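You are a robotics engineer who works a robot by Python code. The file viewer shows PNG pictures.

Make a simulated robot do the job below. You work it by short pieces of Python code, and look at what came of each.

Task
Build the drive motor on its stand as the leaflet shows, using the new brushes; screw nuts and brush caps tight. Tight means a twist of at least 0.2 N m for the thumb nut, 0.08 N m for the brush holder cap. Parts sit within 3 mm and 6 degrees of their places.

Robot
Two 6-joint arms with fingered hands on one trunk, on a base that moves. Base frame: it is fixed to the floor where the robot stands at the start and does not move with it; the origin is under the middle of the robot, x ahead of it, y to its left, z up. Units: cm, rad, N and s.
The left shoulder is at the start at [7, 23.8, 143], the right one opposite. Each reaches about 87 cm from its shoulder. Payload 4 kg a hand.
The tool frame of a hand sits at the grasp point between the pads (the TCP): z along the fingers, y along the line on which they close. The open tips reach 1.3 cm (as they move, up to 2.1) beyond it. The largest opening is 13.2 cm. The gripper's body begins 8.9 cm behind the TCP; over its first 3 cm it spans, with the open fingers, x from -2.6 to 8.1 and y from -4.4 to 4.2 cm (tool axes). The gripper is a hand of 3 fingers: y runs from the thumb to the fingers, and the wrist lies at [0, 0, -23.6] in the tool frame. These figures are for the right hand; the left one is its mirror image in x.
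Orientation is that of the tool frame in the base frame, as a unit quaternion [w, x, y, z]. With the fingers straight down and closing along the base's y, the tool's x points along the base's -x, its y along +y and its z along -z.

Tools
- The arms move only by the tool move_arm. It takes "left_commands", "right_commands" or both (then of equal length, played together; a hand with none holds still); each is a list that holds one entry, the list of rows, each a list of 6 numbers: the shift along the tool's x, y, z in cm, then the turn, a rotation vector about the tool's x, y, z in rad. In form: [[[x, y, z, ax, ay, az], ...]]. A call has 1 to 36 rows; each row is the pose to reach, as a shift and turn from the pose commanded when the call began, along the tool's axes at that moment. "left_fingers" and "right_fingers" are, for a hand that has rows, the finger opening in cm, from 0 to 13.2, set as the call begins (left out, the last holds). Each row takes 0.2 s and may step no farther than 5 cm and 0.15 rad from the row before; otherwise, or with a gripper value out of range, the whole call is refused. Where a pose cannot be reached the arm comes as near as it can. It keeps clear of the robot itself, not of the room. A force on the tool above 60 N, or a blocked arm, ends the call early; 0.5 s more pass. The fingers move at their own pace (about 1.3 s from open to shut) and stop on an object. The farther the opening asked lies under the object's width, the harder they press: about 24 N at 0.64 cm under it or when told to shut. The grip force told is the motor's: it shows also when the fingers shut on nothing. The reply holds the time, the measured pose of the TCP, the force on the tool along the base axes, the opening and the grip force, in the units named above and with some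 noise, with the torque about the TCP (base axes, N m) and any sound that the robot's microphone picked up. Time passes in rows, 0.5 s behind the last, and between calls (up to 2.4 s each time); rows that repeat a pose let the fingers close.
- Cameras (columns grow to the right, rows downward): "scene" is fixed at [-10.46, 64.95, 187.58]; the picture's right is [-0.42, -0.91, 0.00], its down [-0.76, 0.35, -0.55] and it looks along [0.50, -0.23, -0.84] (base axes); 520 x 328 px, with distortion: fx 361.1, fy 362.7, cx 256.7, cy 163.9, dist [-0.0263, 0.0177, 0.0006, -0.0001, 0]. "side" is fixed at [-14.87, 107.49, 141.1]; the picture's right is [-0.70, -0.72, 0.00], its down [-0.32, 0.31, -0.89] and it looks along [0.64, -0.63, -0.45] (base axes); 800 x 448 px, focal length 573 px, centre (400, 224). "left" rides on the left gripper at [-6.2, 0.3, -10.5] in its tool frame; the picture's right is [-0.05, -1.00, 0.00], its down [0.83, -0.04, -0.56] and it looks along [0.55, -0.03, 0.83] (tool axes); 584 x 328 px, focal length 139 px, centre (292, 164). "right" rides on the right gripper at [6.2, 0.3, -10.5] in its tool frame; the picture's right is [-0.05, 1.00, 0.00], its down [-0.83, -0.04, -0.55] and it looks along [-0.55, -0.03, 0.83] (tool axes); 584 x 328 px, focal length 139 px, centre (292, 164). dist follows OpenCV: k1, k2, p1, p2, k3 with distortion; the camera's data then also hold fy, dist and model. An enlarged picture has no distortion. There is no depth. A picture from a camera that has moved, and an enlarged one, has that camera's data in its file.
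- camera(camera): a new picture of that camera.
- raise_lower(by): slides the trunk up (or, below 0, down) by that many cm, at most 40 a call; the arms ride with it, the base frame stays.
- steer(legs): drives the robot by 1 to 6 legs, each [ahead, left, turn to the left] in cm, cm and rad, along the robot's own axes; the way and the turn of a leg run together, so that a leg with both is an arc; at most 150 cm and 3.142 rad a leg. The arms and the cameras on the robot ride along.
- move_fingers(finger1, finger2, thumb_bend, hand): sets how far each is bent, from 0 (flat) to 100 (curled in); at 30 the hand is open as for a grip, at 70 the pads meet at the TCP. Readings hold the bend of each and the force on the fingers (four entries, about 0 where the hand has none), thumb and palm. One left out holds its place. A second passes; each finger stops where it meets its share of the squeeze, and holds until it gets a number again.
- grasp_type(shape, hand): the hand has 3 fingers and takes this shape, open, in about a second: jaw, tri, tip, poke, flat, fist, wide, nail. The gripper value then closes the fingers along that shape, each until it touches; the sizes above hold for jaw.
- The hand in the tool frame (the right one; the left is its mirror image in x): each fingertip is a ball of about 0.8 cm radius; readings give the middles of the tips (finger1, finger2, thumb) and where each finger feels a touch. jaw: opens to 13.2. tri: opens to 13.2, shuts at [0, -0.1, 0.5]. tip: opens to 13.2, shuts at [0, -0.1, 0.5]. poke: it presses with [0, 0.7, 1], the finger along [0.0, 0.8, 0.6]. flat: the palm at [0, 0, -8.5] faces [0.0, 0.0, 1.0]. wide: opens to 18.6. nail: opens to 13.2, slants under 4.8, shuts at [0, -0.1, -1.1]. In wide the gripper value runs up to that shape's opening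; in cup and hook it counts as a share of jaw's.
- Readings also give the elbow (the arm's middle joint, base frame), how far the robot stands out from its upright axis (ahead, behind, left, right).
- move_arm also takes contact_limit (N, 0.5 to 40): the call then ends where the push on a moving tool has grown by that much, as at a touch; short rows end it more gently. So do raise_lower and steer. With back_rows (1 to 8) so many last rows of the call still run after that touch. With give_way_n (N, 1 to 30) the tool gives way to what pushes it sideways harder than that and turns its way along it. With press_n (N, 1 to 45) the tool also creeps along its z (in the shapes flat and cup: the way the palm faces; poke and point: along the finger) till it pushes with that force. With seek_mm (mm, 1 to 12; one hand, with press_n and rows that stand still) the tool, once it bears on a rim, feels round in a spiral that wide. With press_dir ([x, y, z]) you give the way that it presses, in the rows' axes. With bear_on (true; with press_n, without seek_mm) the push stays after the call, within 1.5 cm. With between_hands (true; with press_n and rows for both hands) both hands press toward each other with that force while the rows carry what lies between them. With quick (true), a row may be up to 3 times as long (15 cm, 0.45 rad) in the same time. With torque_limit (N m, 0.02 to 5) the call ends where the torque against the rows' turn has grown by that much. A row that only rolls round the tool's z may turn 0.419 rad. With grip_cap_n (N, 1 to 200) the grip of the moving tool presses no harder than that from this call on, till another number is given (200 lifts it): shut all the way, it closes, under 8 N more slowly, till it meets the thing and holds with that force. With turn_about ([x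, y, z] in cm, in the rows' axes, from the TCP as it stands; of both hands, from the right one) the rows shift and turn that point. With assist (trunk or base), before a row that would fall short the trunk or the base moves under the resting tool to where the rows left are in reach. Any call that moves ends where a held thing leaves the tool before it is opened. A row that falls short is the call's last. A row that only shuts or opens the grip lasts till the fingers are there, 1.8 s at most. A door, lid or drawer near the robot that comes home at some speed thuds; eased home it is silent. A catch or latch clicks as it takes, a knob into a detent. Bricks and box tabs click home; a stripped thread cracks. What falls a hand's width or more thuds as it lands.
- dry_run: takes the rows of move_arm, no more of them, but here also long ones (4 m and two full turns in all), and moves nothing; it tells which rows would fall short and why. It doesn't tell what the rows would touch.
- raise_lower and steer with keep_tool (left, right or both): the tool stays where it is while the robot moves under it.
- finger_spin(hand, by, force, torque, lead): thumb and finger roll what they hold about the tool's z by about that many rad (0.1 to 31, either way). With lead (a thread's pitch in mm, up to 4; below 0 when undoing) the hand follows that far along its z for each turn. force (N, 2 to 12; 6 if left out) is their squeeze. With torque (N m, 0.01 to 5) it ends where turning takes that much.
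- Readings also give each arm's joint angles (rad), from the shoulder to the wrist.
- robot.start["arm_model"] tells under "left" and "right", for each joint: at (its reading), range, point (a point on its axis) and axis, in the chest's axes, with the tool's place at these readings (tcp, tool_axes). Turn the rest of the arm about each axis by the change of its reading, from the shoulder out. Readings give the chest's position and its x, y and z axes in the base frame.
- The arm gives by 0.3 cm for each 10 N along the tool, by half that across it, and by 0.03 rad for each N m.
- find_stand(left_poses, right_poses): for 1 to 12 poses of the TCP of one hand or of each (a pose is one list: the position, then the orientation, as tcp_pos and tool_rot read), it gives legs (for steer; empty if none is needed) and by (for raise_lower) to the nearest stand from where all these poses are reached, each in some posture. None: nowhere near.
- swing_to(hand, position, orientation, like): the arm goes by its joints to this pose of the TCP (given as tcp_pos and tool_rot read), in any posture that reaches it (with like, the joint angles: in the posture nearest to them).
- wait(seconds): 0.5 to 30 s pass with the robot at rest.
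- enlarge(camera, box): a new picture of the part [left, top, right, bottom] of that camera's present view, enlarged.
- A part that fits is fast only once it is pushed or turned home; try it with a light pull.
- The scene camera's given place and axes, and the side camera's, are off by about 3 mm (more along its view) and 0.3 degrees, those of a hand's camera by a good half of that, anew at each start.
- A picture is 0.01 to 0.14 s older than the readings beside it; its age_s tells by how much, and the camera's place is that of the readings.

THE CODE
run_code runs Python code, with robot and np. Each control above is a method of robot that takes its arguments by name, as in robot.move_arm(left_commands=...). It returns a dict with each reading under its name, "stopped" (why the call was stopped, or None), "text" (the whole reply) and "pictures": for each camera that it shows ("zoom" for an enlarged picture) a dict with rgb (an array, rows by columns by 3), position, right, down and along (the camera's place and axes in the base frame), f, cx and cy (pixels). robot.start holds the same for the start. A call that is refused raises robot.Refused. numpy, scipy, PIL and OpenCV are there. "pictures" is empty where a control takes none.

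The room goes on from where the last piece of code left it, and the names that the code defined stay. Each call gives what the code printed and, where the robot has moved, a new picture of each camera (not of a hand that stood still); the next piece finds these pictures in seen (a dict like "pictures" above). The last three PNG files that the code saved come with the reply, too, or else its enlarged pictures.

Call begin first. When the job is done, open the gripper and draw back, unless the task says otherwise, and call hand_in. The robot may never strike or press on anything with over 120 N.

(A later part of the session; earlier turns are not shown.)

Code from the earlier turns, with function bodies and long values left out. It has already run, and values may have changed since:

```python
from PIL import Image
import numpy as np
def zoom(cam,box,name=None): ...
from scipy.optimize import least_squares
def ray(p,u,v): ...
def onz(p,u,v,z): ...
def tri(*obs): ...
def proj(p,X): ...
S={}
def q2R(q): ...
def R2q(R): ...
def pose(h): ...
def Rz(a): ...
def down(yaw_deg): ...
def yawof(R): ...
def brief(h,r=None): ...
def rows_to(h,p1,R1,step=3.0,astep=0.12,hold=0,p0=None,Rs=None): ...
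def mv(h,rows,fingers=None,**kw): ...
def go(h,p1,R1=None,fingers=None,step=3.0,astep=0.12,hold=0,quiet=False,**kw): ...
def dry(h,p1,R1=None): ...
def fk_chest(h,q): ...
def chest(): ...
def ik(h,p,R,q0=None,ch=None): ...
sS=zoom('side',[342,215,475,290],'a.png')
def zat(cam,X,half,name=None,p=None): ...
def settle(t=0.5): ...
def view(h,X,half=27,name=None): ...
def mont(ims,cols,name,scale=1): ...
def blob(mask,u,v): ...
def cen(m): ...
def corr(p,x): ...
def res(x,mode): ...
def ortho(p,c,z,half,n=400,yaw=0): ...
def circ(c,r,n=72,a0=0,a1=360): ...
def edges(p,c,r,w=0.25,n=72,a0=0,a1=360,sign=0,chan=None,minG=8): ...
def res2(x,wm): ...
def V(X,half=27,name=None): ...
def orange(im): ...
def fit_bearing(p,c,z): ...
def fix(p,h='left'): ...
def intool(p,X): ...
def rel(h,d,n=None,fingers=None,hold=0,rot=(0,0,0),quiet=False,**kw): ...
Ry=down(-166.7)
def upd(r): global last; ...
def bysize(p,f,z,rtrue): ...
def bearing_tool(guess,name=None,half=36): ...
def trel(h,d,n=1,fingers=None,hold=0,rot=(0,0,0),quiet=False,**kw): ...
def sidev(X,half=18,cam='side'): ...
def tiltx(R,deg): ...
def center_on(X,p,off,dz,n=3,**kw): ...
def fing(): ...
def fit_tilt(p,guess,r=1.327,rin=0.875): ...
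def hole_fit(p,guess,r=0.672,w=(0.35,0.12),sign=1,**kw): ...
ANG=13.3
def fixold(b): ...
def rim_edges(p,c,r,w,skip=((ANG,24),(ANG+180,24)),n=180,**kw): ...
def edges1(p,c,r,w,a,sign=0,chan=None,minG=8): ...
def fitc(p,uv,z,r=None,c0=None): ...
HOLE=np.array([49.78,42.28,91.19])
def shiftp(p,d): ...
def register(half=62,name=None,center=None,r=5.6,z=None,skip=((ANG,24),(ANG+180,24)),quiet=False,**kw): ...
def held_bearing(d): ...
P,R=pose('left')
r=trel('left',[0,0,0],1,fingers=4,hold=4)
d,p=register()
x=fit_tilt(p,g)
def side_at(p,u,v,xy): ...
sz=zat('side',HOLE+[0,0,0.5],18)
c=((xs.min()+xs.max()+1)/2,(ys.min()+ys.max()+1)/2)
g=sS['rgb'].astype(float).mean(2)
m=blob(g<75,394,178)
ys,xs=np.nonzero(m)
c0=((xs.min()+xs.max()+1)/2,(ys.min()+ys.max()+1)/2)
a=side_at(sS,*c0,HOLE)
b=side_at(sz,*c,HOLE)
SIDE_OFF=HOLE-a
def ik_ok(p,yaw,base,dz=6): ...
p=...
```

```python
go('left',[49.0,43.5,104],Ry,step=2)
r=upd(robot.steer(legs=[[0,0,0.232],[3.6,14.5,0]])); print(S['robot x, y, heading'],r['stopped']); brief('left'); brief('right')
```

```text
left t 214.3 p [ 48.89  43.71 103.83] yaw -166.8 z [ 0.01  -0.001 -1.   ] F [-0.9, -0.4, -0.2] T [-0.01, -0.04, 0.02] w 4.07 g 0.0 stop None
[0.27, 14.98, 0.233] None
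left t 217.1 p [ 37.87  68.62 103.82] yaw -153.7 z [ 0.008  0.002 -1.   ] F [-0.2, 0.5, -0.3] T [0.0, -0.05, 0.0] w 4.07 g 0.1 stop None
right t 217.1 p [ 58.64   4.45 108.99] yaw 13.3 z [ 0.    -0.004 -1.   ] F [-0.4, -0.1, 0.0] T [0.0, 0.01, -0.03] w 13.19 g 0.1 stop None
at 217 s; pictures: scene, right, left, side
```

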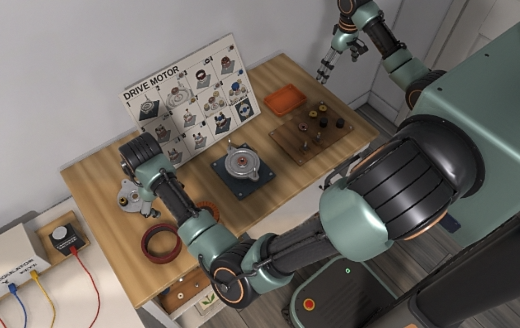

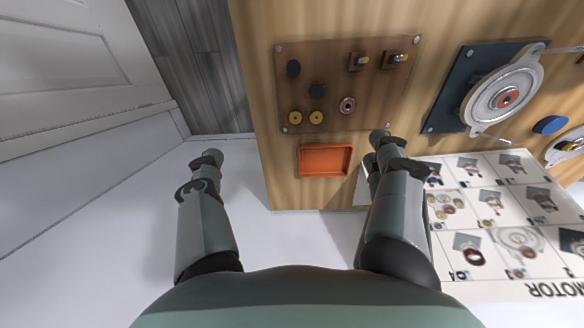

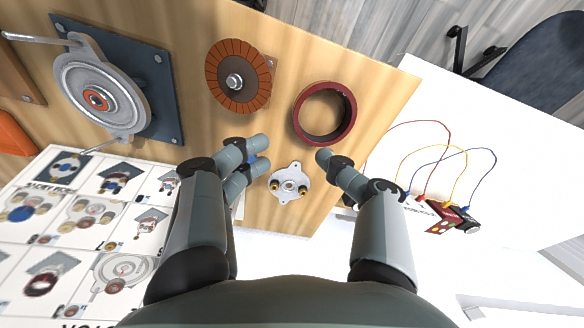

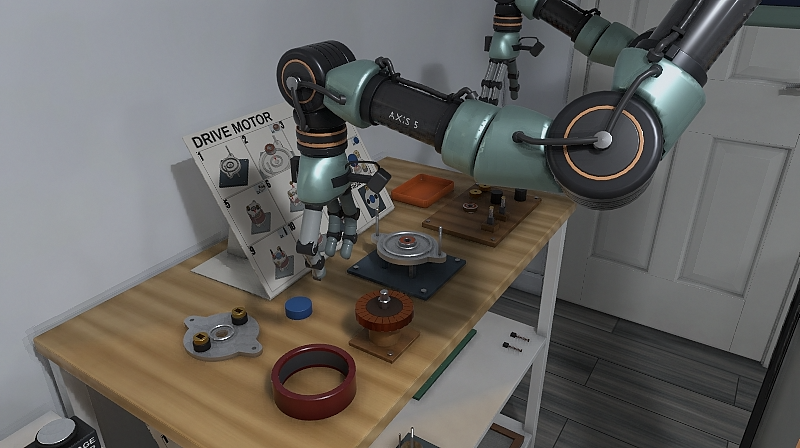

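```python
RING=np.array([35.95,73.85,89.4]); ROT=np.array([37.1,59.75,95.0])
go('left',[36.2,73.9,99],Ry,fingers=13.2,step=2); settle()
pr=V(RING,62,'a.png'); pq=V(ROT-[0,0,3],45)
sR=zat('side',RING-[0,0,1.5],45); sQ=zat('side',ROT-[0,0,4],42,'c.png')
mont([ortho(pr,RING,89.4,7,500,ANG),pq['rgb'],sR['rgb']],2,'b.png')
```

```text
left t 218.4 p [36.4  73.83 99.08] yaw -166.6 z [ 0.004 -0.002 -1.   ] F [-0.1, 0.2, -0.5] T [0.0, 0.02, 0.0] w 13.17 g 0.2 stop None
at 219 s; pictures: scene, left, side, a.png, c.png, b.png
```

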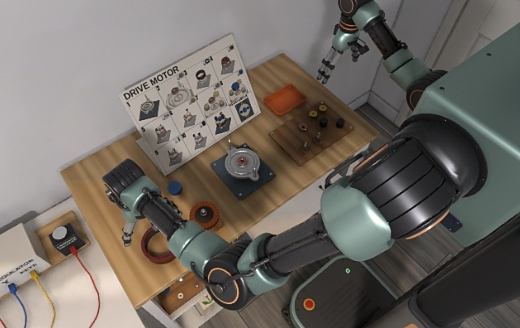

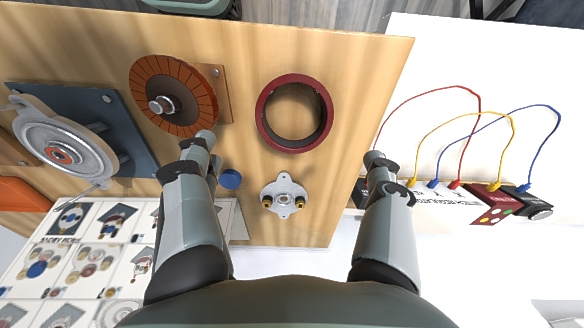

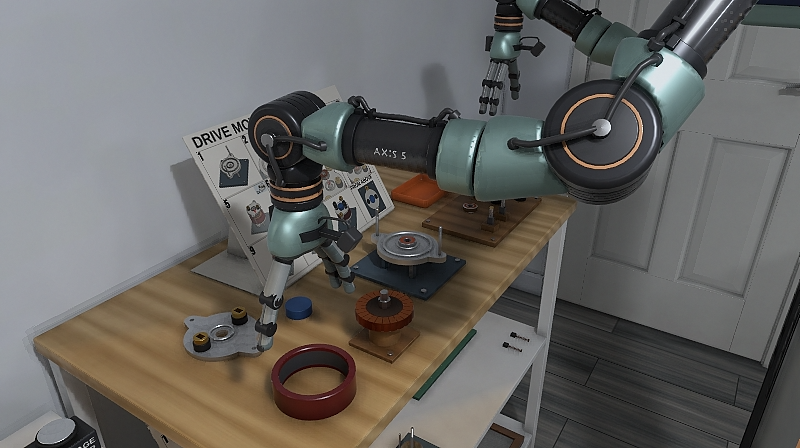

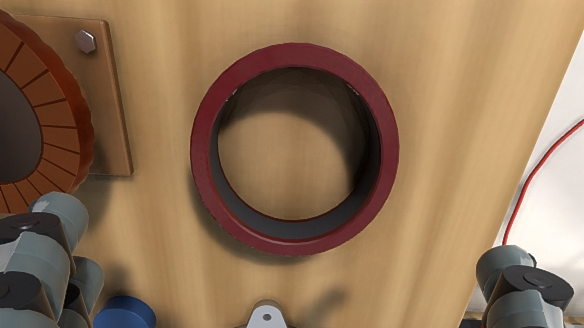

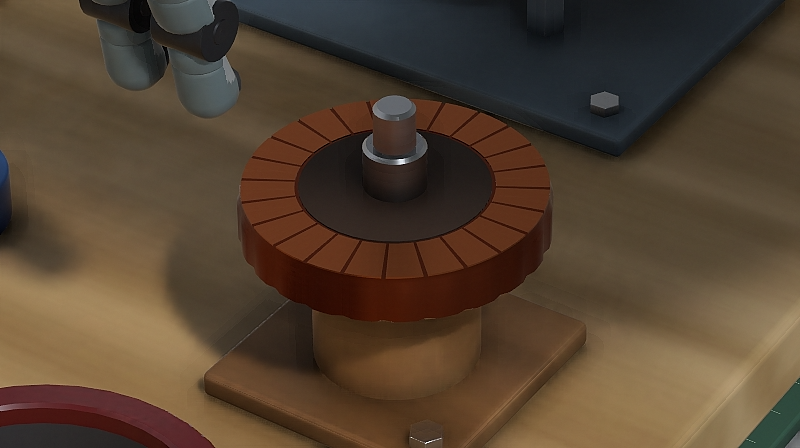

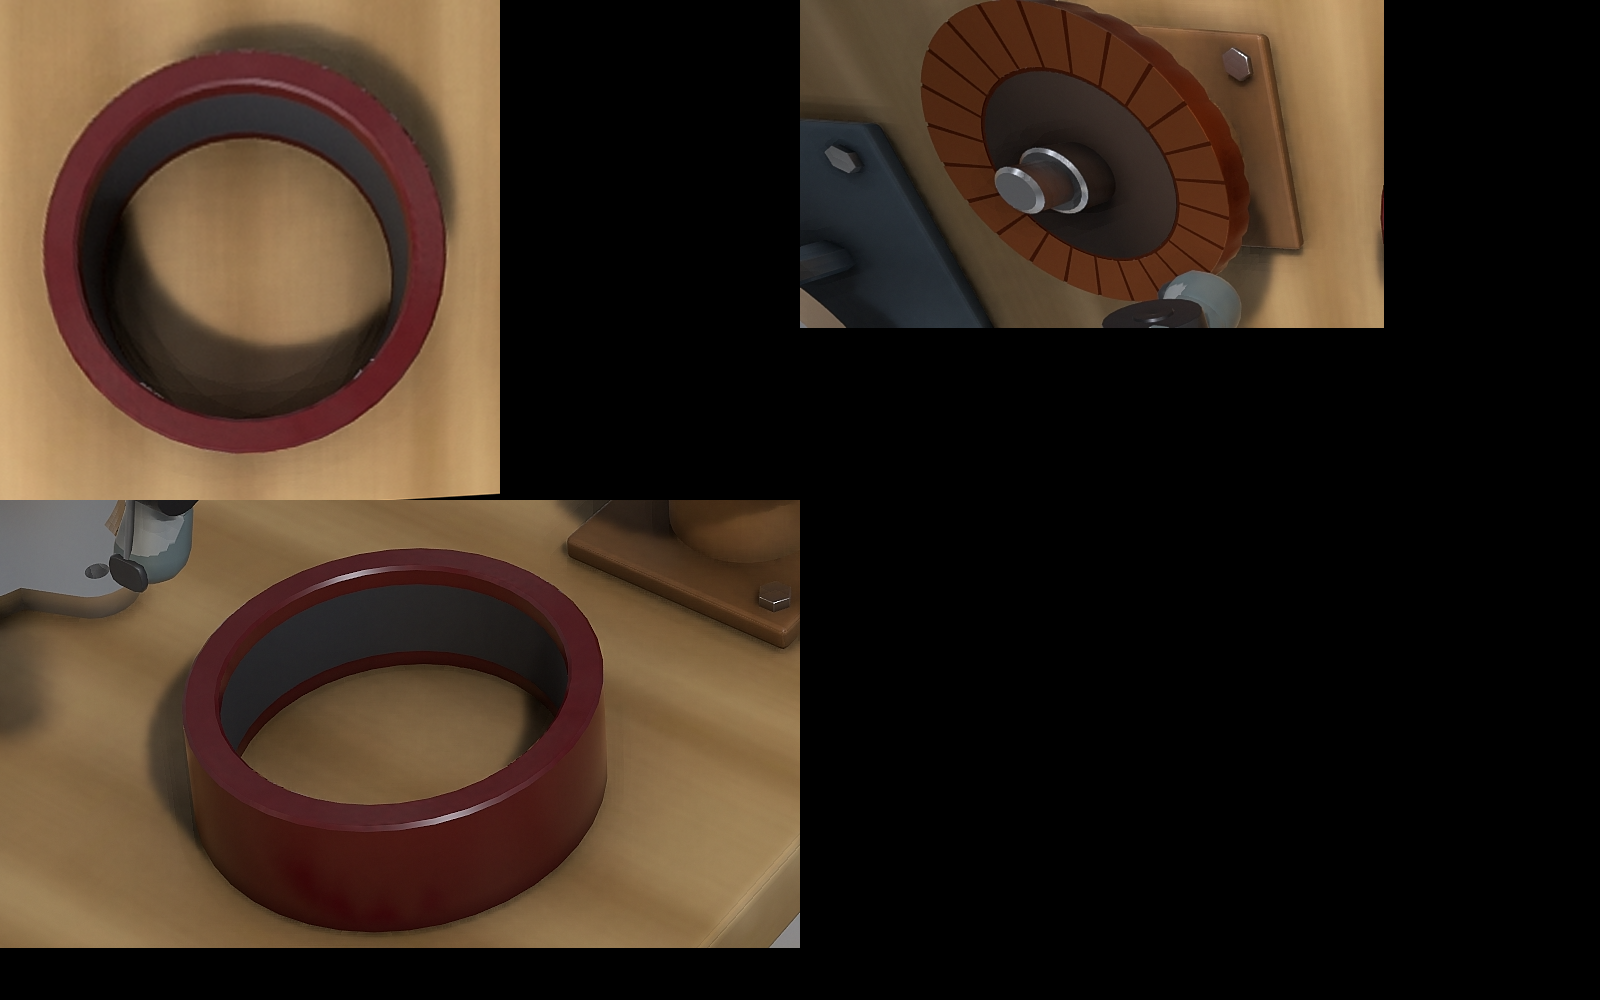

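```python
def red(im): return (im[...,0]-1.6*im[...,1])/(im.sum(2)+30)*600
def fit_rim(p,c,r,ws=(0.6,0.2),skip=(),**kw):
    c=np.array(c,float)
    for w in ws:
        e=rim_edges(p,c,r,w,skip,**kw); f,er=fitc(p,e,c[2],c0=c); c[:2]=f[:2]; r=f[2]
    return f,er,len(e)
sRo=dict(sR); sRo['position']=sR['position']+SIDE_OFF
for z in (89.4,89.7,90.0):
    print(z,fit_rim(pr,[RING[0],RING[1],z],5.6,sign=-1,chan=red),fit_rim(sRo,[RING[0],RING[1],z],5.6,sign=-1,chan=red))
f,_,_=fit_rim(pr,[RING[0],RING[1],89.7],5.6,sign=-1,chan=red)
# near edge of ring in side view: top and bottom
o=sRo['position']; dirn=(o[:2]-f[:2])/np.linalg.norm(o[:2]-f[:2]); near=f[:2]+5.55*dirn
print('ring top/bottom',side_at(sRo,392,330,near),side_at(sRo,395,430,near))
sQo=dict(sQ); sQo['position']=sQ['position']+SIDE_OFF
print('shaft top',tri((sQo,394,107),(pq,219,191)),'shoulder',tri((sQo,394,146),(pq,255,181)))
ax=tri((sQo,394,107),(pq,219,191))[0]
for n,uv in [('top',(394,107)),('shoulder',(394,146)),('disc top',(395,185))]: print(n,side_at(sQo,*uv,ax))
D=np.linalg.norm(ax-sQo['position']); print('px/cm',sQo['f']/D, 'shaft d',44/(sQo['f']/D),'shoulder d',65/(sQo['f']/(D+.6)),'disc d',315/(sQo['f']/(D+1.4)))
dirn=(o[:2]-ax[:2])/np.linalg.norm(o[:2]-ax[:2])
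print('disc near top/bottom',side_at(sQo,395,279,ax[:2]+4.1*dirn),side_at(sQo,395,321,ax[:2]+4.1*dirn),'pedestal foot',side_at(sQo,397,400,ax[:2]+2.3*dirn))
```

```text
89.4 (array([35.864, 73.978,  5.638]), np.float64(0.009791517876542866), 164) (array([36.14 , 73.714,  5.559]), np.float64(0.009662432156429368), 95)
89.7 (array([35.782, 73.95 ,  5.554]), np.float64(0.009634391362054906), 164) (array([35.844, 73.909,  5.527]), np.float64(0.010803599945623965), 95)
90.0 (array([35.699, 73.921,  5.47 ]), np.float64(0.009547326985209104), 164) (array([35.548, 74.105,  5.495]), np.float64(0.00963463620240912), 95)
ring top/bottom [31.366 77.339 89.695] [31.445 77.464 86.352]
shaft top (array([37.195, 59.785, 94.99 ]), [0.014, 0.014]) shoulder (array([37.153, 59.843, 93.763]), [0.012, 0.012])
top [37.189 59.777 95.001]
shoulder [37.199 59.789 93.724]
disc top [37.191 59.78  92.428]
px/cm 36.220695164502544 shaft d 1.2147751389134416 shoulder d 1.8073088673796407 disc d 8.840911705846372
disc near top/bottom [34.191 62.575 92.253] [34.203 62.587 90.876] pedestal foot [35.516 61.356 86.791]
at 219 s; pictures: none, as the robot has not moved
```

```python
RING=np.array([35.79,73.94,89.7])
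def ring_meas(guess,name=None,half=90,skip=()):
    p=V(guess,half,name); f,er,n=fit_rim(p,guess,5.555,sign=-1,chan=red,skip=skip); X=bysize(p,f,guess[2],5.555)
    print('ring',X,'tool',intool(p,X),'r',round(f[2],3),'er',round(er,4),n); return intool(p,X),X,p
go('left',RING+[0,0,3],Ry,step=1.5); settle()
t,X,p=ring_meas(RING,'a.png')
assert np.linalg.norm(X-RING)<0.6
center_on(X,p,[0,0.05],-(t[2]+0.75),n=8,contact_limit=4); settle()
t,X,p=ring_meas(RING,'a.png'); zat('side',RING,60,'b.png');
```

```text
left t 220.5 p [35.66 73.8  92.69] yaw -166.8 z [-0.001  0.006 -1.   ] F [-1.4, -0.5, -0.1] T [0.02, -0.02, -0.01] w 13.16 g 0.1 stop None
ring [35.712 73.933 89.683] tool [ 0.047 -0.108  3.03 ] r 5.548 er 0.0117 150
left t 223.2 p [35.62 74.06 88.89] yaw -166.7 z [ 0.002  0.004 -1.   ] F [-0.8, 0.1, -0.3] T [-0.05, 0.0, -0.01] w 13.16 g 0.1 stop None
ring [35.68  74.022 89.719] tool [-0.058  0.018 -0.806] r 5.566 er 0.0125 152
at 224 s; pictures: scene, left, side, a.png, b.png
```

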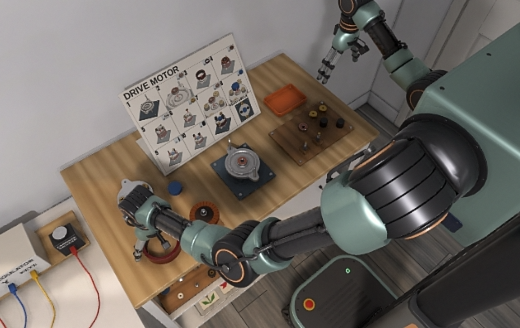

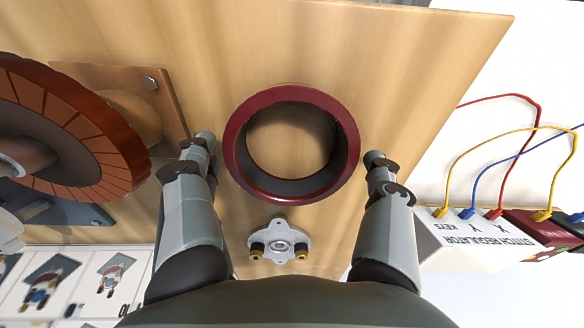

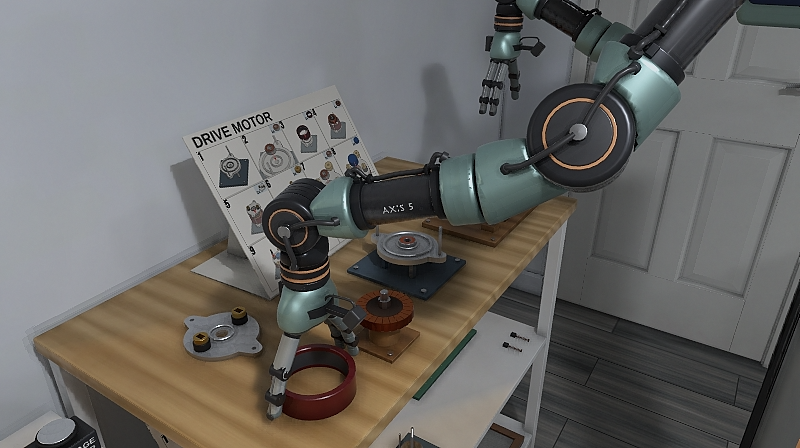

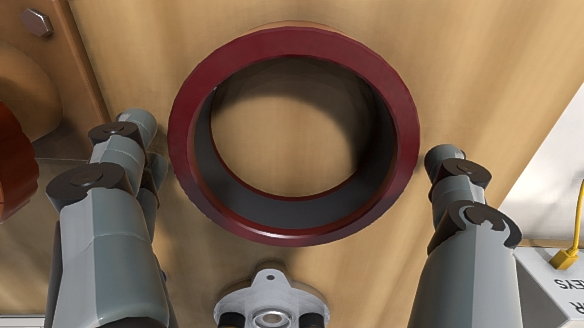

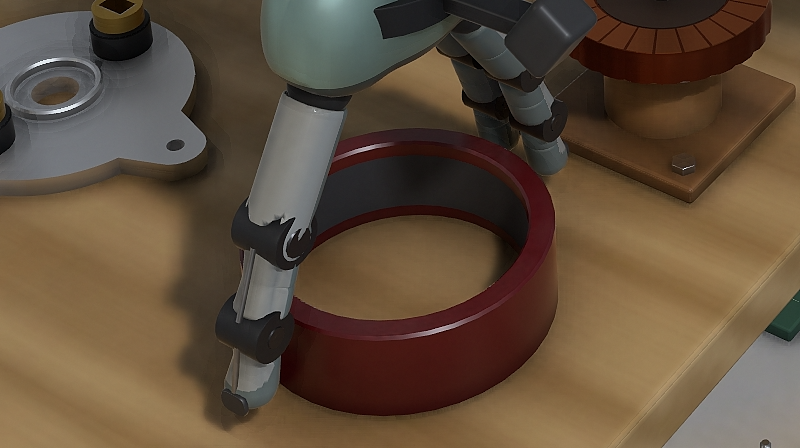

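```python
def fit_circle3(p,e,c,r,lab=''):
    D=np.array([ray(p,u,v)[1] for u,v in e]); o=p['position']
    def rs(x):
        n=np.array([x[3],x[4],1.]); n/=np.linalg.norm(n); s=((x[:3]-o)@n)/(D@n)
        return np.linalg.norm(o+D*s[:,None]-x[:3],axis=1)-r
    x=np.r_[c,0,0]
    for fs in(0.06,0.015): s=least_squares(rs,x,loss='cauchy',f_scale=fs); x=s.x
    print('  ',lab,'centre',x[:3],'tool',intool(p,x[:3]),'tilt deg',np.degrees(x[3:]),'er',np.median(np.abs(s.fun)).round(4)); return x
def ring_tilt(name=None,d=np.zeros(3),tz=-0.8):
    P,R=pose('left'); g=P+R@[0,0,tz]; p=shiftp(V(g,90,name),d); g=g+d
    f,er,n=fit_rim(p,g,5.555,sign=-1,chan=red); c=np.array([f[0],f[1],g[2]])
    e=rim_edges(p,c,f[2],0.3,(),sign=-1,chan=red); return fit_circle3(p,e,c,5.555,'ring')
ring_tilt()
r=trel('left',[0,0,0],1,fingers=0,hold=6,grip_cap_n=26); fing(); print(r.get('left_touch'))
ring_tilt()
r=rel('left',[0,0,1.2],n=4); settle(1); fing(); print(S['left_mean force'],S.get('left_touch'))
ring_tilt('a.png'); zat('side',RING,60,'b.png');
```

```text
ring centre [35.657 74.03  89.696] tool [-0.078  0.005 -0.783] tilt deg [-0.615  0.144] er 0.0072
left t 226.5 p [35.65 74.04 88.89] yaw -166.7 z [ 0.002  0.004 -1.   ] F [0.0, -1.4, 0.7] T [-0.04, 0.02, 0.01] w 10.53 g 23.4 stop None
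   tips [[-1.24, 6.08, 0.66], [1.18, 6.06, 0.63], [-0.01, -6.03, 0.46]] ff [11.6, 12.6, 0.0, 0.0, 22.5, 0.0] w 10.53 g 23.4
[[-0.99, 5.61, 0.6], [1.07, 5.5, 0.58], [0.06, -5.44, 0.23]]
   ring centre [35.654 74.028 89.698] tool [-0.073 -0.006 -0.76 ] tilt deg [-0.663  0.128] er 0.0078
left t 228.4 p [35.65 74.02 90.04] yaw -166.7 z [ 0.002  0.004 -1.   ] F [0.6, -0.4, -7.4] T [-0.02, 0.01, -0.01] w 10.52 g 23.7 stop None
   tips [[-1.2, 6.02, 0.6], [1.18, 6.06, 0.63], [-0.01, -6.03, 0.46]] ff [11.3, 11.9, 0.0, 0.0, 22.9, 0.0] w 10.52 g 23.8
[0.1, 0.12, -7.29] [[-0.94, 5.53, 0.63], [1.03, 5.45, 0.51], [-0.01, -5.47, 0.24]]
   ring centre [35.626 74.046 90.866] tool [-0.081 -0.019 -0.706] tilt deg [-1.224  0.12 ] er 0.0089
at 229 s; pictures: scene, left, side, a.png, b.png
```

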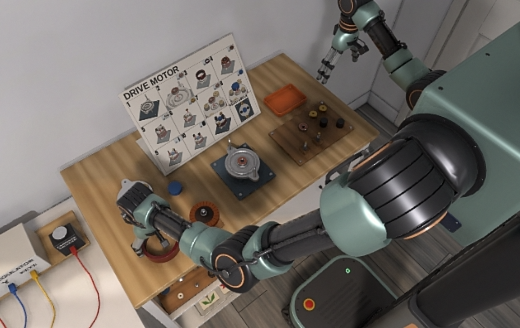

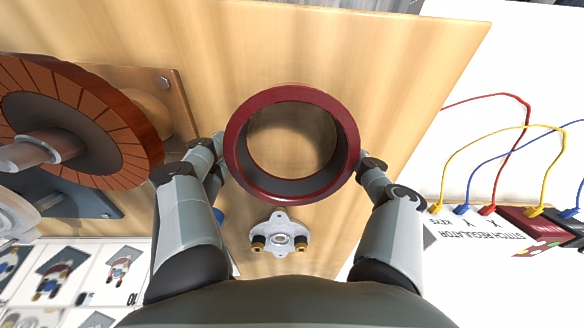

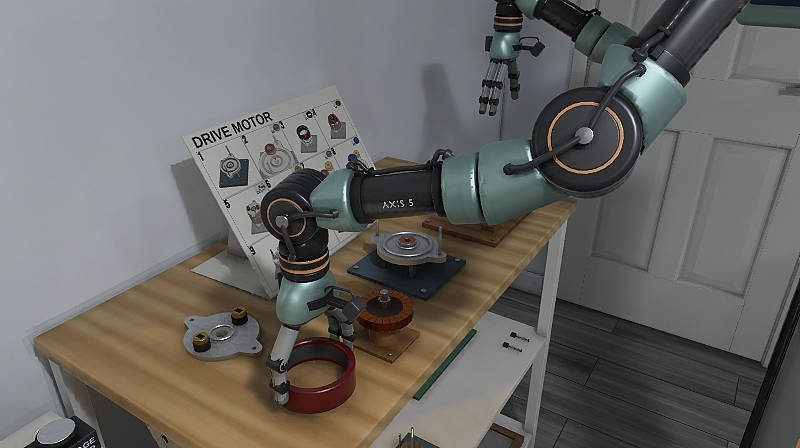

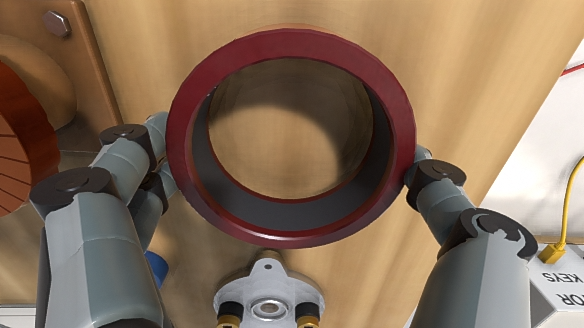

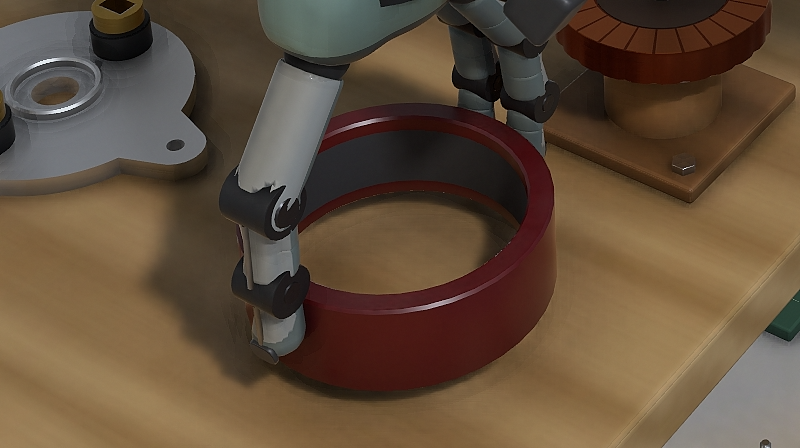

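```python
settle(3); x=ring_tilt()
tz=intool({'R':pose('left')[1],'tcp':pose('left')[0]},x[:3])[2]
assert tz<-0.5
P,R=pose('left')
r=rel('left',[2,0,10.6],n=14); ring_tilt(); assert not r['stopped']
dry('left',[HOLE[0],HOLE[1],100.6],R)
r=go('left',[HOLE[0],HOLE[1],100.6],R,step=1.1); settle(); fing()
d,p=register(half=70,name='a.png'); x=ring_tilt(d=d); print(HOLE-x[:3])
zat('side',HOLE+[0,0,5],55,'b.png');
```

```text
ring centre [35.626 74.035 90.854] tool [-0.082 -0.019 -0.704] tilt deg [-1.267  0.118] er 0.0095
left t 235.6 p [ 37.78  74.06 100.83] yaw -166.7 z [ 0.002  0.004 -1.   ] F [-0.1, -0.8, -7.4] T [0.01, -0.02, 0.0] w 10.53 g 24.1 stop None
   ring centre [ 37.768  74.06  101.547] tool [-0.084 -0.025 -0.691] tilt deg [-1.563 -0.22 ] er 0.0078
every row is in reach
left fingertips at the last pose, as now bent (base frame): [[49.8, 36.2, 99.8], [52.1, 36.7, 99.8], [48.2, 48.2, 100.0]]
left t 242.9 p [ 49.33  42.61 100.5 ] yaw -166.7 z [-0.005  0.005 -1.   ] F [0.2, -0.1, -6.9] T [0.0, -0.02, 0.03] w 10.53 g 23.9 stop None
   tips [[-1.2, 6.02, 0.6], [1.18, 6.06, 0.63], [-0.01, -6.03, 0.46]] ff [11.8, 11.4, 0.0, 0.0, 22.8, 0.0] w 10.53 g 23.9
  reg shift [-0.02  -0.043  0.038] r 5.589 er 0.0085 n 99
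   ring centre [ 49.326  42.577 101.204] tool [-0.083 -0.036 -0.663] tilt deg [-1.307  0.059] er 0.0077
[  0.454  -0.297 -10.014]
at 243 s; pictures: scene, left, side, a.png, b.png
```

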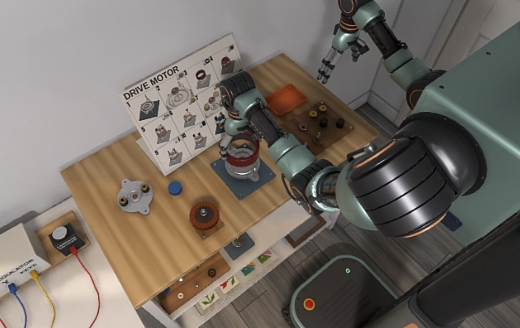

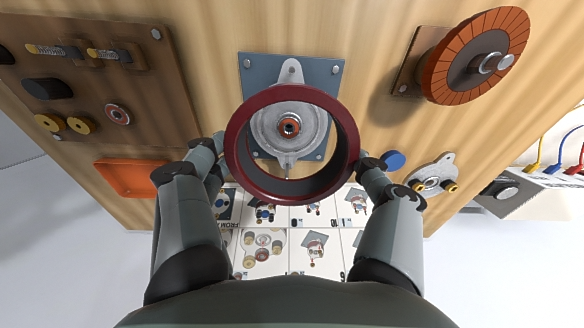

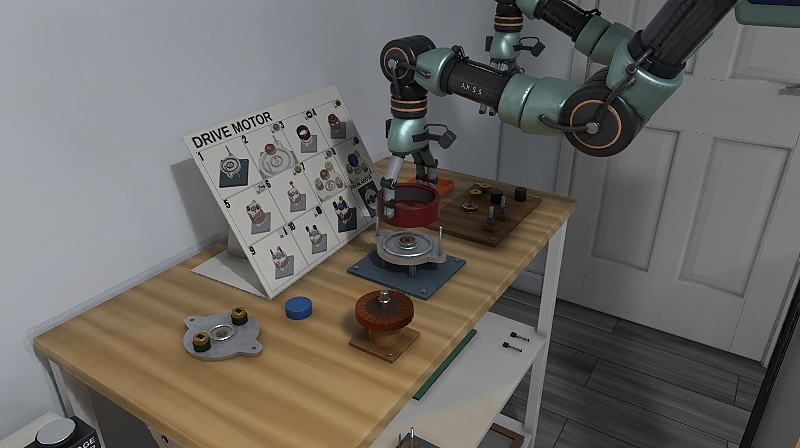

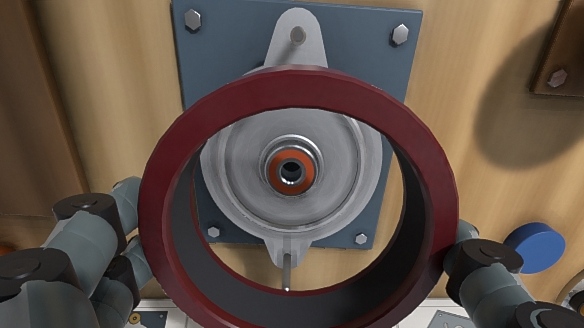

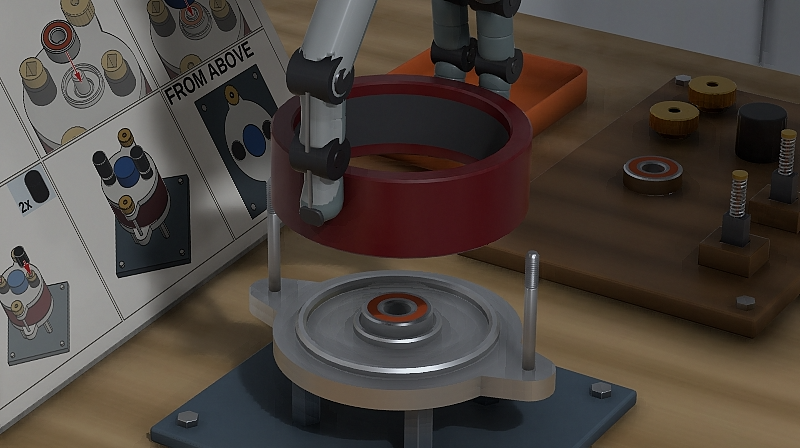

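```python
RO=1.344
def reg_bearing(ztop=None,name=None):
    g=HOLE+[0,0,1.0]
    if ztop is not None: g[2]=ztop
    p=V(g,27,name); f,er=fit_bearing(p,g,g[2]); X=bysize(p,f,g[2],RO); d=g-X
    print('  regB shift',d,'r',round(f[2],3),'er',round(er,4)); return d
def ring_err():
    d=reg_bearing(); x=ring_tilt(d=d,tz=-0.67)
    n=np.array([x[3]+0.0105,x[4]-0.002,1]); bot=x[:3]+[0.02,0,0]-3.35*n; e=HOLE-bot; print('ring bottom err',e); return e,n
e,n=ring_err()
rel('left',[e[0],e[1],-0.5],n=3,rot=np.cross(n,[0,0,1])); settle(); e,n=ring_err()
assert np.hypot(*e[:2])<0.35
rel('left',[e[0],e[1],e[2]+2.0],n=10,contact_limit=4); settle(); e,n=ring_err()
rel('left',[e[0],e[1],e[2]+0.8],n=4,contact_limit=4); settle(); e,n=ring_err()
zat('side',HOLE+[0,0,2],36,'b.png'); V(HOLE+[0,0,2],80,'a.png');
```

```text
regB shift [-0.029 -0.052  0.003] r 1.344 er 0.0027
   ring centre [ 49.321  42.568 101.172] tool [-0.08  -0.037 -0.666] tilt deg [-1.269  0.049] er 0.0094
ring bottom err [ 0.4   -0.292 -6.632]
left t 244.2 p [49.78 42.3  99.88] yaw -166.8 z [-0.015  0.004 -1.   ] F [-0.6, 0.1, -7.5] T [-0.01, 0.03, -0.01] w 10.53 g 23.8 stop None
  regB shift [-0.081 -0.064  0.021] r 1.342 er 0.0028
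   ring centre [ 49.632  42.273 100.658] tool [-0.084 -0.035 -0.662] tilt deg [-0.841 -0.059] er 0.0072
ring bottom err [ 0.114 -0.003 -6.118]
left t 247.1 p [49.99 42.45 95.85] yaw -166.7 z [-0.013  0.007 -1.   ] F [0.3, 1.3, -7.5] T [0.04, -0.01, -0.02] w 10.53 g 24.0 stop None
  regB shift [-0.162 -0.07  -0.004] r 1.344 er 0.0016
   ring centre [49.801 42.198 96.681] tool [-0.082 -0.032 -0.671] tilt deg [-0.649 -0.138] er 0.0081
ring bottom err [-0.043  0.067 -2.141]
left t 249.0 p [49.86 42.39 94.47] yaw -166.8 z [-0.013  0.007 -1.   ] F [0.0, 0.4, -7.7] T [0.03, 0.0, 0.02] w 10.53 g 24.5 stop None
  regB shift [-0.095 -0.039  0.027] r 1.341 er 0.0012
   ring centre [49.727 42.287 95.246] tool [-0.083 -0.029 -0.668] tilt deg [-0.782 -0.253] er 0.0092
ring bottom err [ 0.022 -0.029 -0.706]
at 250 s; pictures: scene, left, side, b.png, a.png
```

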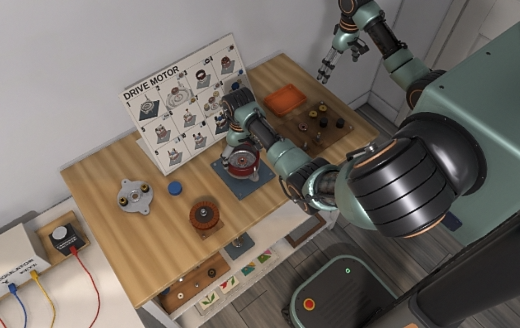

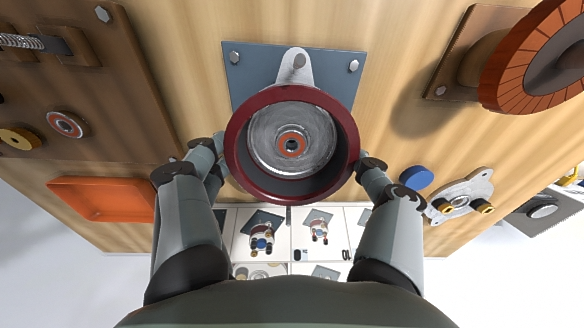

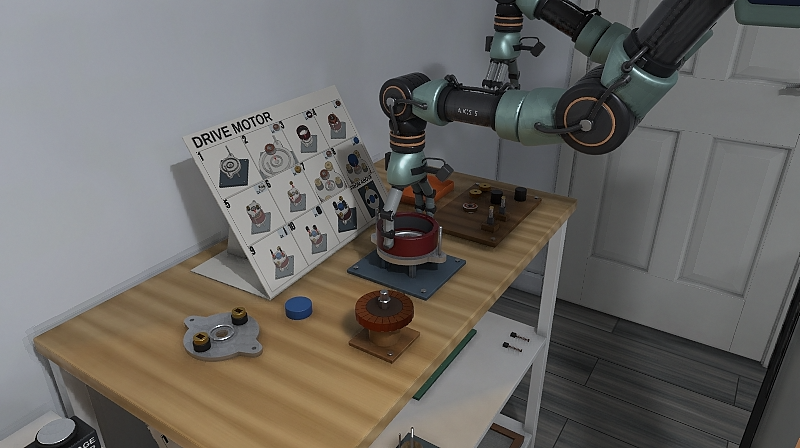

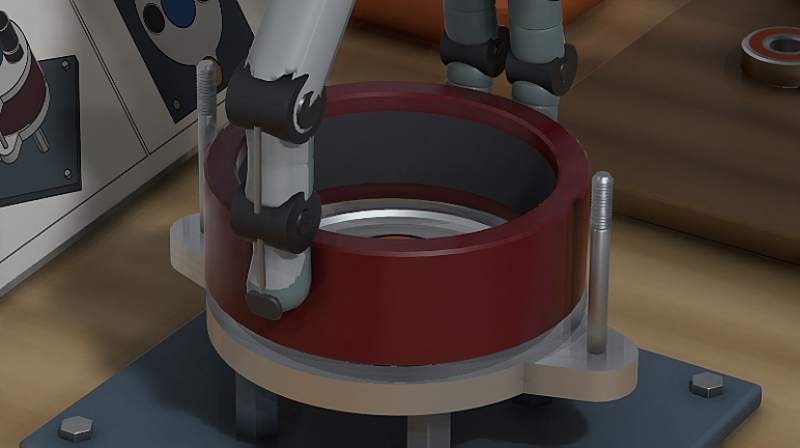

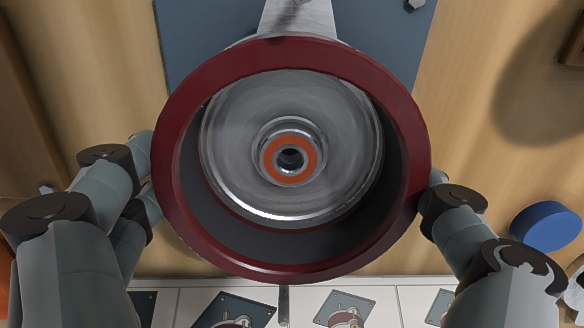

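```python
r=rel('left',[e[0],e[1],-1.2],n=10,contact_limit=10); settle(); print(S['left_mean force']); e,n=ring_err()
zat('side',HOLE+[0,0,2],36,'b.png');
```

```text
left t 252.1 p [49.86 42.32 94.04] yaw -166.7 z [-0.014  0.002 -1.   ] F [-3.1, 0.9, -4.9] T [-0.15, 0.0, -0.01] w 10.53 g 24.2 stop stopped in row 10 (left hand): the force on the tool changed by as much as was asked; the commanded pose now lies on the row's line, as far along as the tool got
[-3.3, 0.2, -5.16]
  regB shift [-0.076 -0.043  0.02 ] r 1.342 er 0.0011
   ring centre [49.758 42.292 94.708] tool [-0.102 -0.042 -0.681] tilt deg [-0.516  0.241] er 0.0075
ring bottom err [ 0.007 -0.005 -0.168]
at 253 s; pictures: scene, left, side, b.png
```

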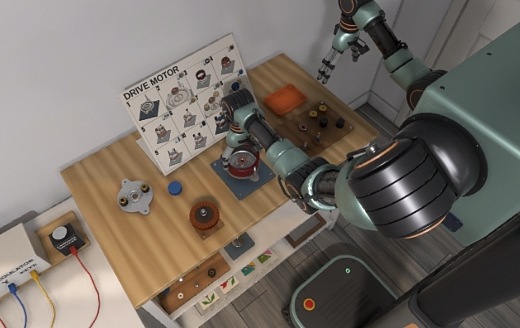

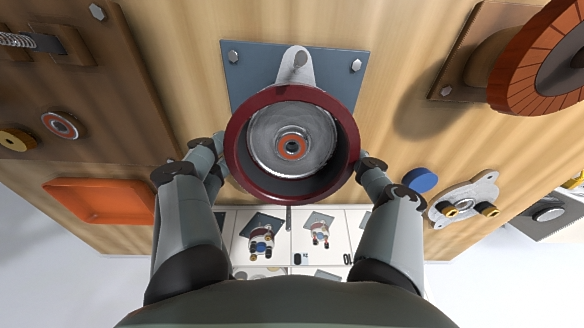

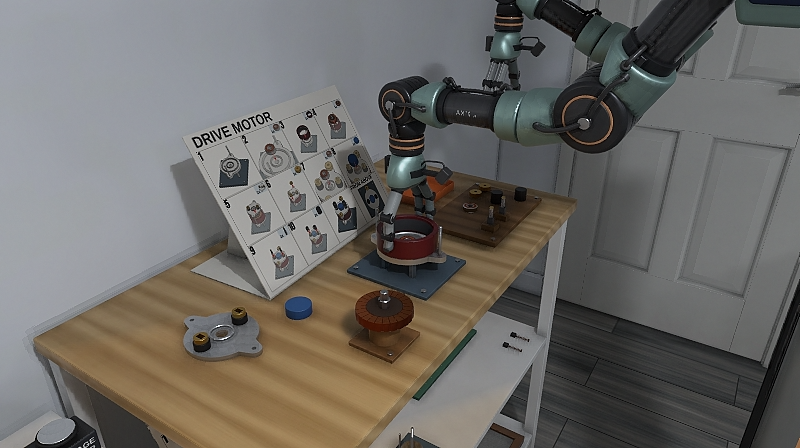

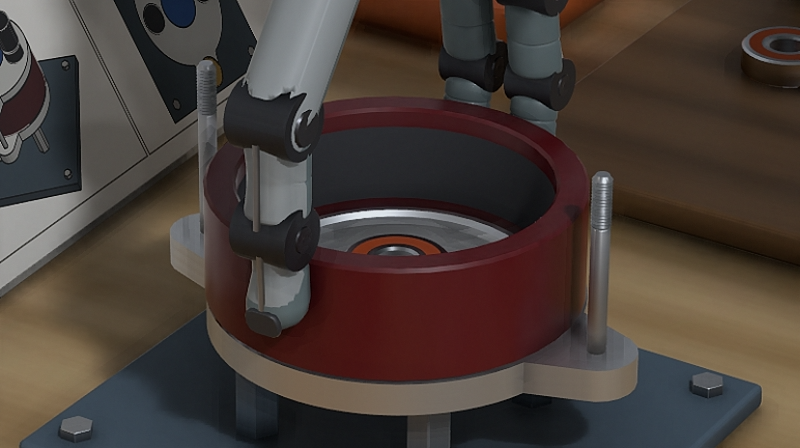

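```python
r=trel('left',[0,0,0],1,hold=8,press_n=8); print(S['left_mean force']); e,n=ring_err()
r=trel('left',[0,0,0],1,fingers=13.0,hold=4); fing(); e,n=ring_err()
r=rel('left',[0,0,5],n=5); settle()
d=reg_bearing(); g=HOLE+[0,0,3.4]; p=shiftp(V(g,70,'a.png'),d); f,er,n=fit_rim(p,g,5.555,sign=-1,chan=red); print(f,bysize(p,f,g[2],5.555)-HOLE)
zat('side',HOLE+[0,0,2],36,'b.png');
```

```text
left t 254.5 p [49.87 42.32 94.01] yaw -166.8 z [-0.014  0.002 -1.   ] F [-5.2, 1.5, 0.6] T [-0.16, -0.03, -0.01] w 10.53 g 23.7 stop None
[-4.21, 0.66, 0.34]
  regB shift [-0.074 -0.036  0.02 ] r 1.342 er 0.0012
   ring centre [49.76  42.291 94.707] tool [-0.107 -0.042 -0.712] tilt deg [-0.463  0.256] er 0.0086
ring bottom err [ 0.008 -0.002 -0.167]
left t 257.3 p [49.81 42.29 94.08] yaw -166.8 z [-0.012  0.003 -1.   ] F [-0.9, 0.4, 0.1] T [0.01, -0.01, 0.01] w 13.13 g 0.0 stop None
   tips [[-1.27, 7.27, 0.55], [1.25, 7.31, 0.53], [0.06, -7.37, 0.35]] ff [0.0, 0.0, 0.1, 0.0, 0.1, 0.0] w 13.13 g 0.0
  regB shift [-0.011 -0.062  0.026] r 1.341 er 0.0013
   ring centre [49.752 42.288 94.705] tool [-0.038 -0.06  -0.638] tilt deg [-0.617  0.264] er 0.0076
ring bottom err [ 0.007  0.    -0.165]
left t 259.4 p [50.13 42.24 98.62] yaw -166.8 z [-0.013  0.005 -1.   ] F [-0.6, -0.6, 0.4] T [-0.02, 0.03, 0.01] w 13.13 g 0.0 stop None
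  regB shift [ 0.008 -0.092 -0.032] r 1.347 er 0.001
[49.823 42.285  5.598] [-0.002 -0.01   3.514]
at 260 s; pictures: scene, left, side, a.png, b.png
```

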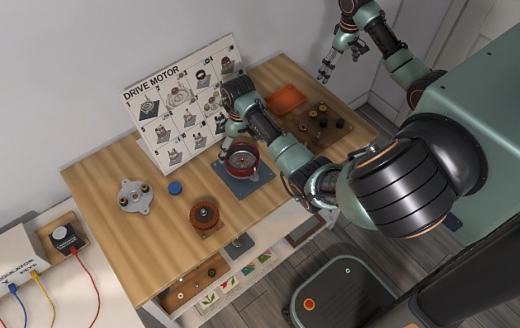

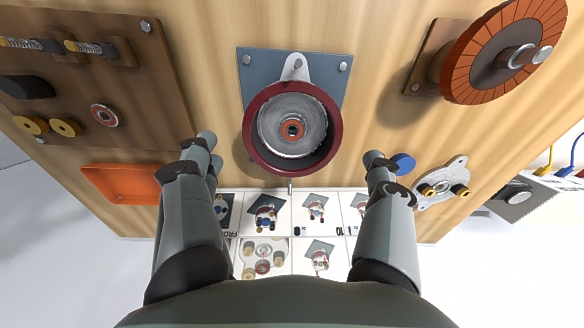

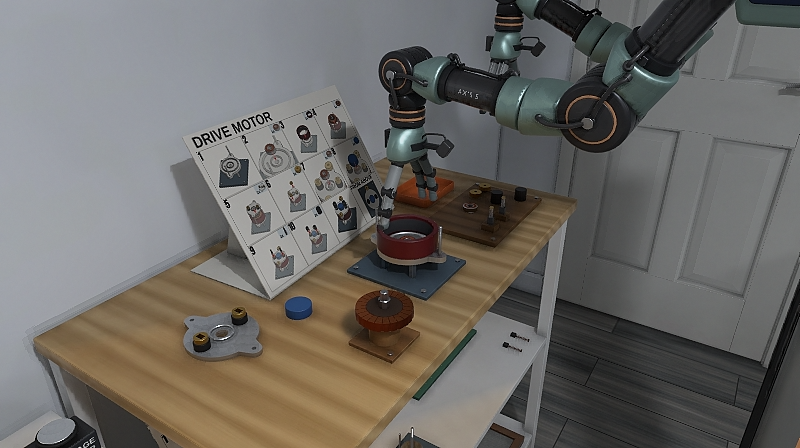

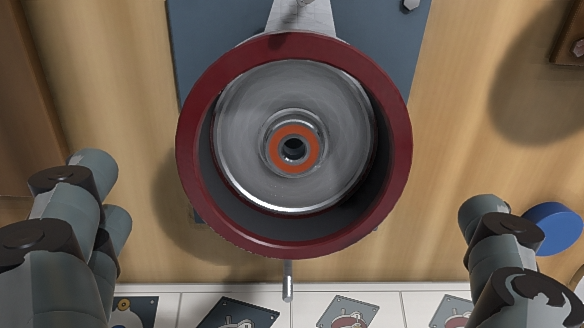

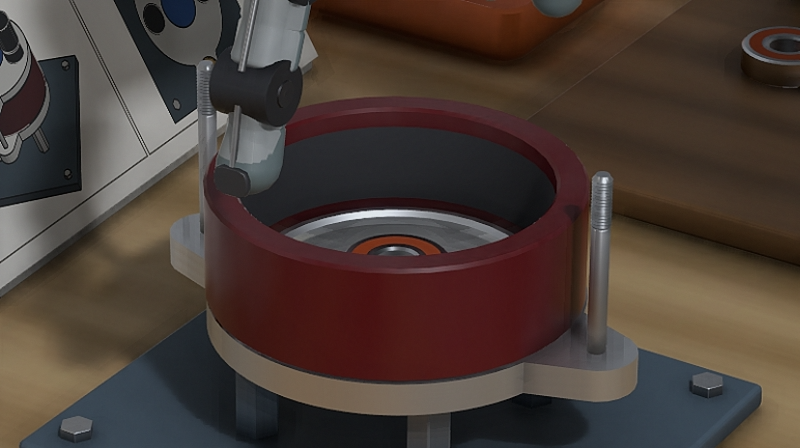

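```python
rel('left',[0,0,2.5],n=2)
ROT=np.array([37.19,59.78,92.42])
Rr=tiltx(Ry,-1.0)
go('left',[ROT[0],ROT[1],101],Rr,fingers=3.4,step=2); settle()
p=V(ROT,50,'a.png')
Image.fromarray(ortho(p,ROT,92.42,5,600,ANG)).save('b.png')
for r0,sg in((2.8,1),(4.35,0)):
    print(fit_rim(p,ROT,r0,ws=(0.4,0.15),sign=sg,chan=orange if sg else None))
```

```text
left t 260.7 p [ 49.97  42.29 101.14] yaw -166.8 z [-0.01   0.003 -1.   ] F [-0.3, 0.3, -0.3] T [-0.01, 0.0, -0.01] w 13.13 g 0.0 stop None
left t 263.4 p [ 37.26  59.95 100.95] yaw -166.8 z [-0.004 -0.019 -1.   ] F [-0.4, 0.9, -1.3] T [0.0, 0.01, 0.01] w 3.29 g 0.0 stop None
(array([37.048, 59.88 ,  2.725]), np.float64(0.004985624984709336), 117)
(array([37.034, 59.872,  4.33 ]), np.float64(0.009837269857694508), 122)
at 264 s; pictures: scene, left, side, a.png, b.png
```

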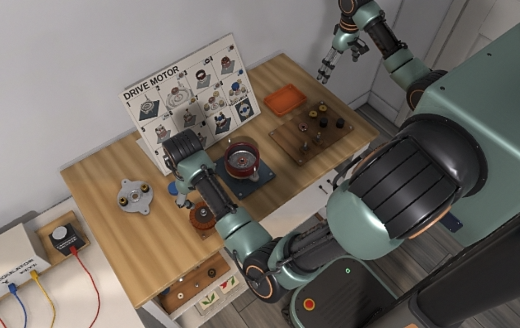

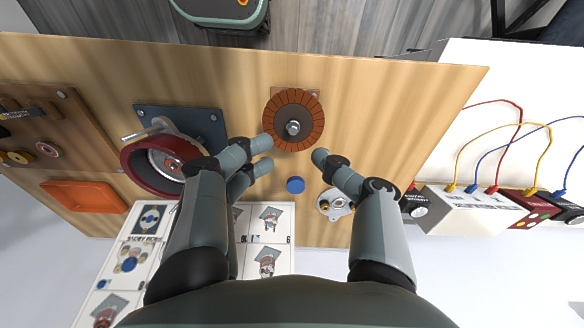

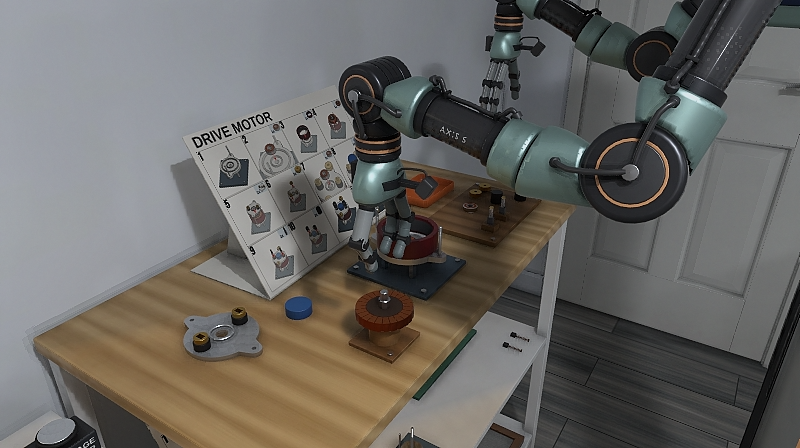

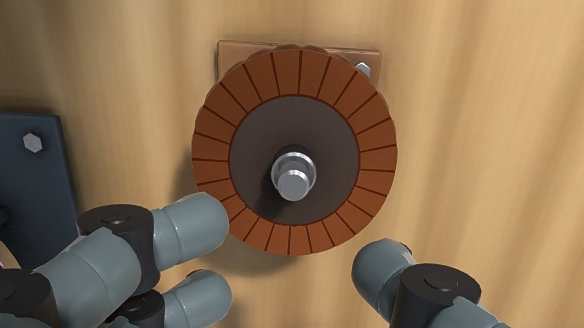

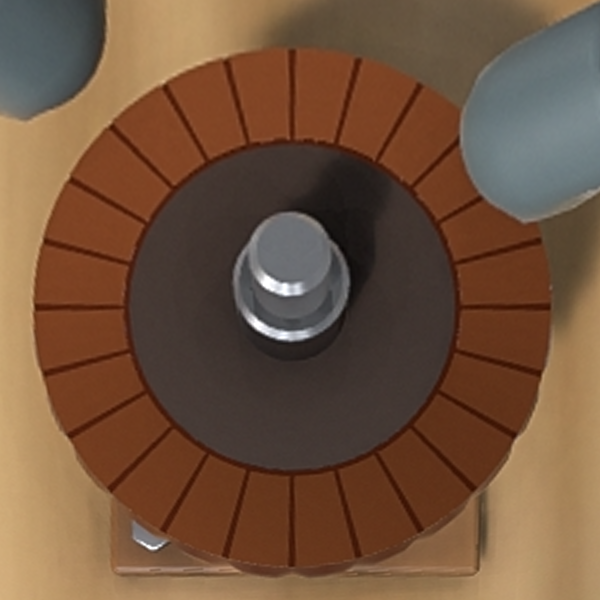

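```python
RC=2.725
def rotor_meas(guess,name=None,half=45):
    p=V(guess,half,name); f,er,n=fit_rim(p,guess,RC,ws=(0.4,0.15),sign=1,chan=orange,minG=25); X=bysize(p,f,guess[2],RC)
    print('rotor',X,'tool',intool(p,X),'r',round(f[2],3),'er',round(er,4),n); return intool(p,X),X,p
ROT=np.array([37.05,59.88,92.42])
t,X,p=rotor_meas(ROT)
center_on(X,p,[0,0.25],-3.8,n=4); settle(); t,X,p=rotor_meas(ROT)
assert np.linalg.norm(X-ROT)<0.5
center_on(X,p,[0,0.25],-2.6,n=5,contact_limit=3); settle(); t,X,p=rotor_meas(ROT)
center_on(X,p,[0,0.25],-1.1,n=10,contact_limit=2.5); settle(); fing(); print(S.get('left_touch')); t,X,p=rotor_meas(ROT,'a.png')
zat('side',ROT,30,'b.png');
```

```text
rotor [37.047 59.881 92.421] tool [-0.184 -0.181  8.587] r 2.725 er 0.0047 117
left t 265.8 p [36.95 60.05 97.26] yaw -166.8 z [-0.004 -0.019 -1.   ] F [0.2, 0.8, -0.5] T [-0.01, -0.02, -0.02] w 3.34 g 0.0 stop None
rotor [37.103 59.93  92.468] tool [ 0.131 -0.035  4.844] r 2.733 er 0.0097 97
left t 267.8 p [36.94 60.17 94.61] yaw -166.9 z [-0.004 -0.019 -1.   ] F [1.4, 0.2, -0.6] T [0.01, 0.0, -0.01] w 3.34 g 0.1 stop None
rotor [37.031 59.93  92.446] tool [0.028 0.225 2.2  ] r 2.731 er 0.0083 65
left t 270.7 p [36.87 60.21 93.83] yaw -166.8 z [-0.004 -0.017 -1.   ] F [-0.6, -0.8, 1.8] T [0.04, -0.02, 0.03] w 3.36 g 0.0 stop stopped in row 9 (left hand): the force on the tool changed by as much as was asked; the commanded pose now lies on the row's line, as far along as the tool got
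   tips [[-1.16, 2.54, 0.53], [1.13, 2.44, 0.44], [-0.02, -2.59, 0.44]] ff [0.1, 0.0, 0.1, 0.0, 0.7, 0.0] w 3.44 g 0.0
[None, None, [0.49, -2.9, 1.4]]
rotor [37.028 59.916 92.469] tool [0.032 0.271 1.461] r 2.736 er 0.0094 60
at 271 s; pictures: scene, left, side, a.png, b.png
```

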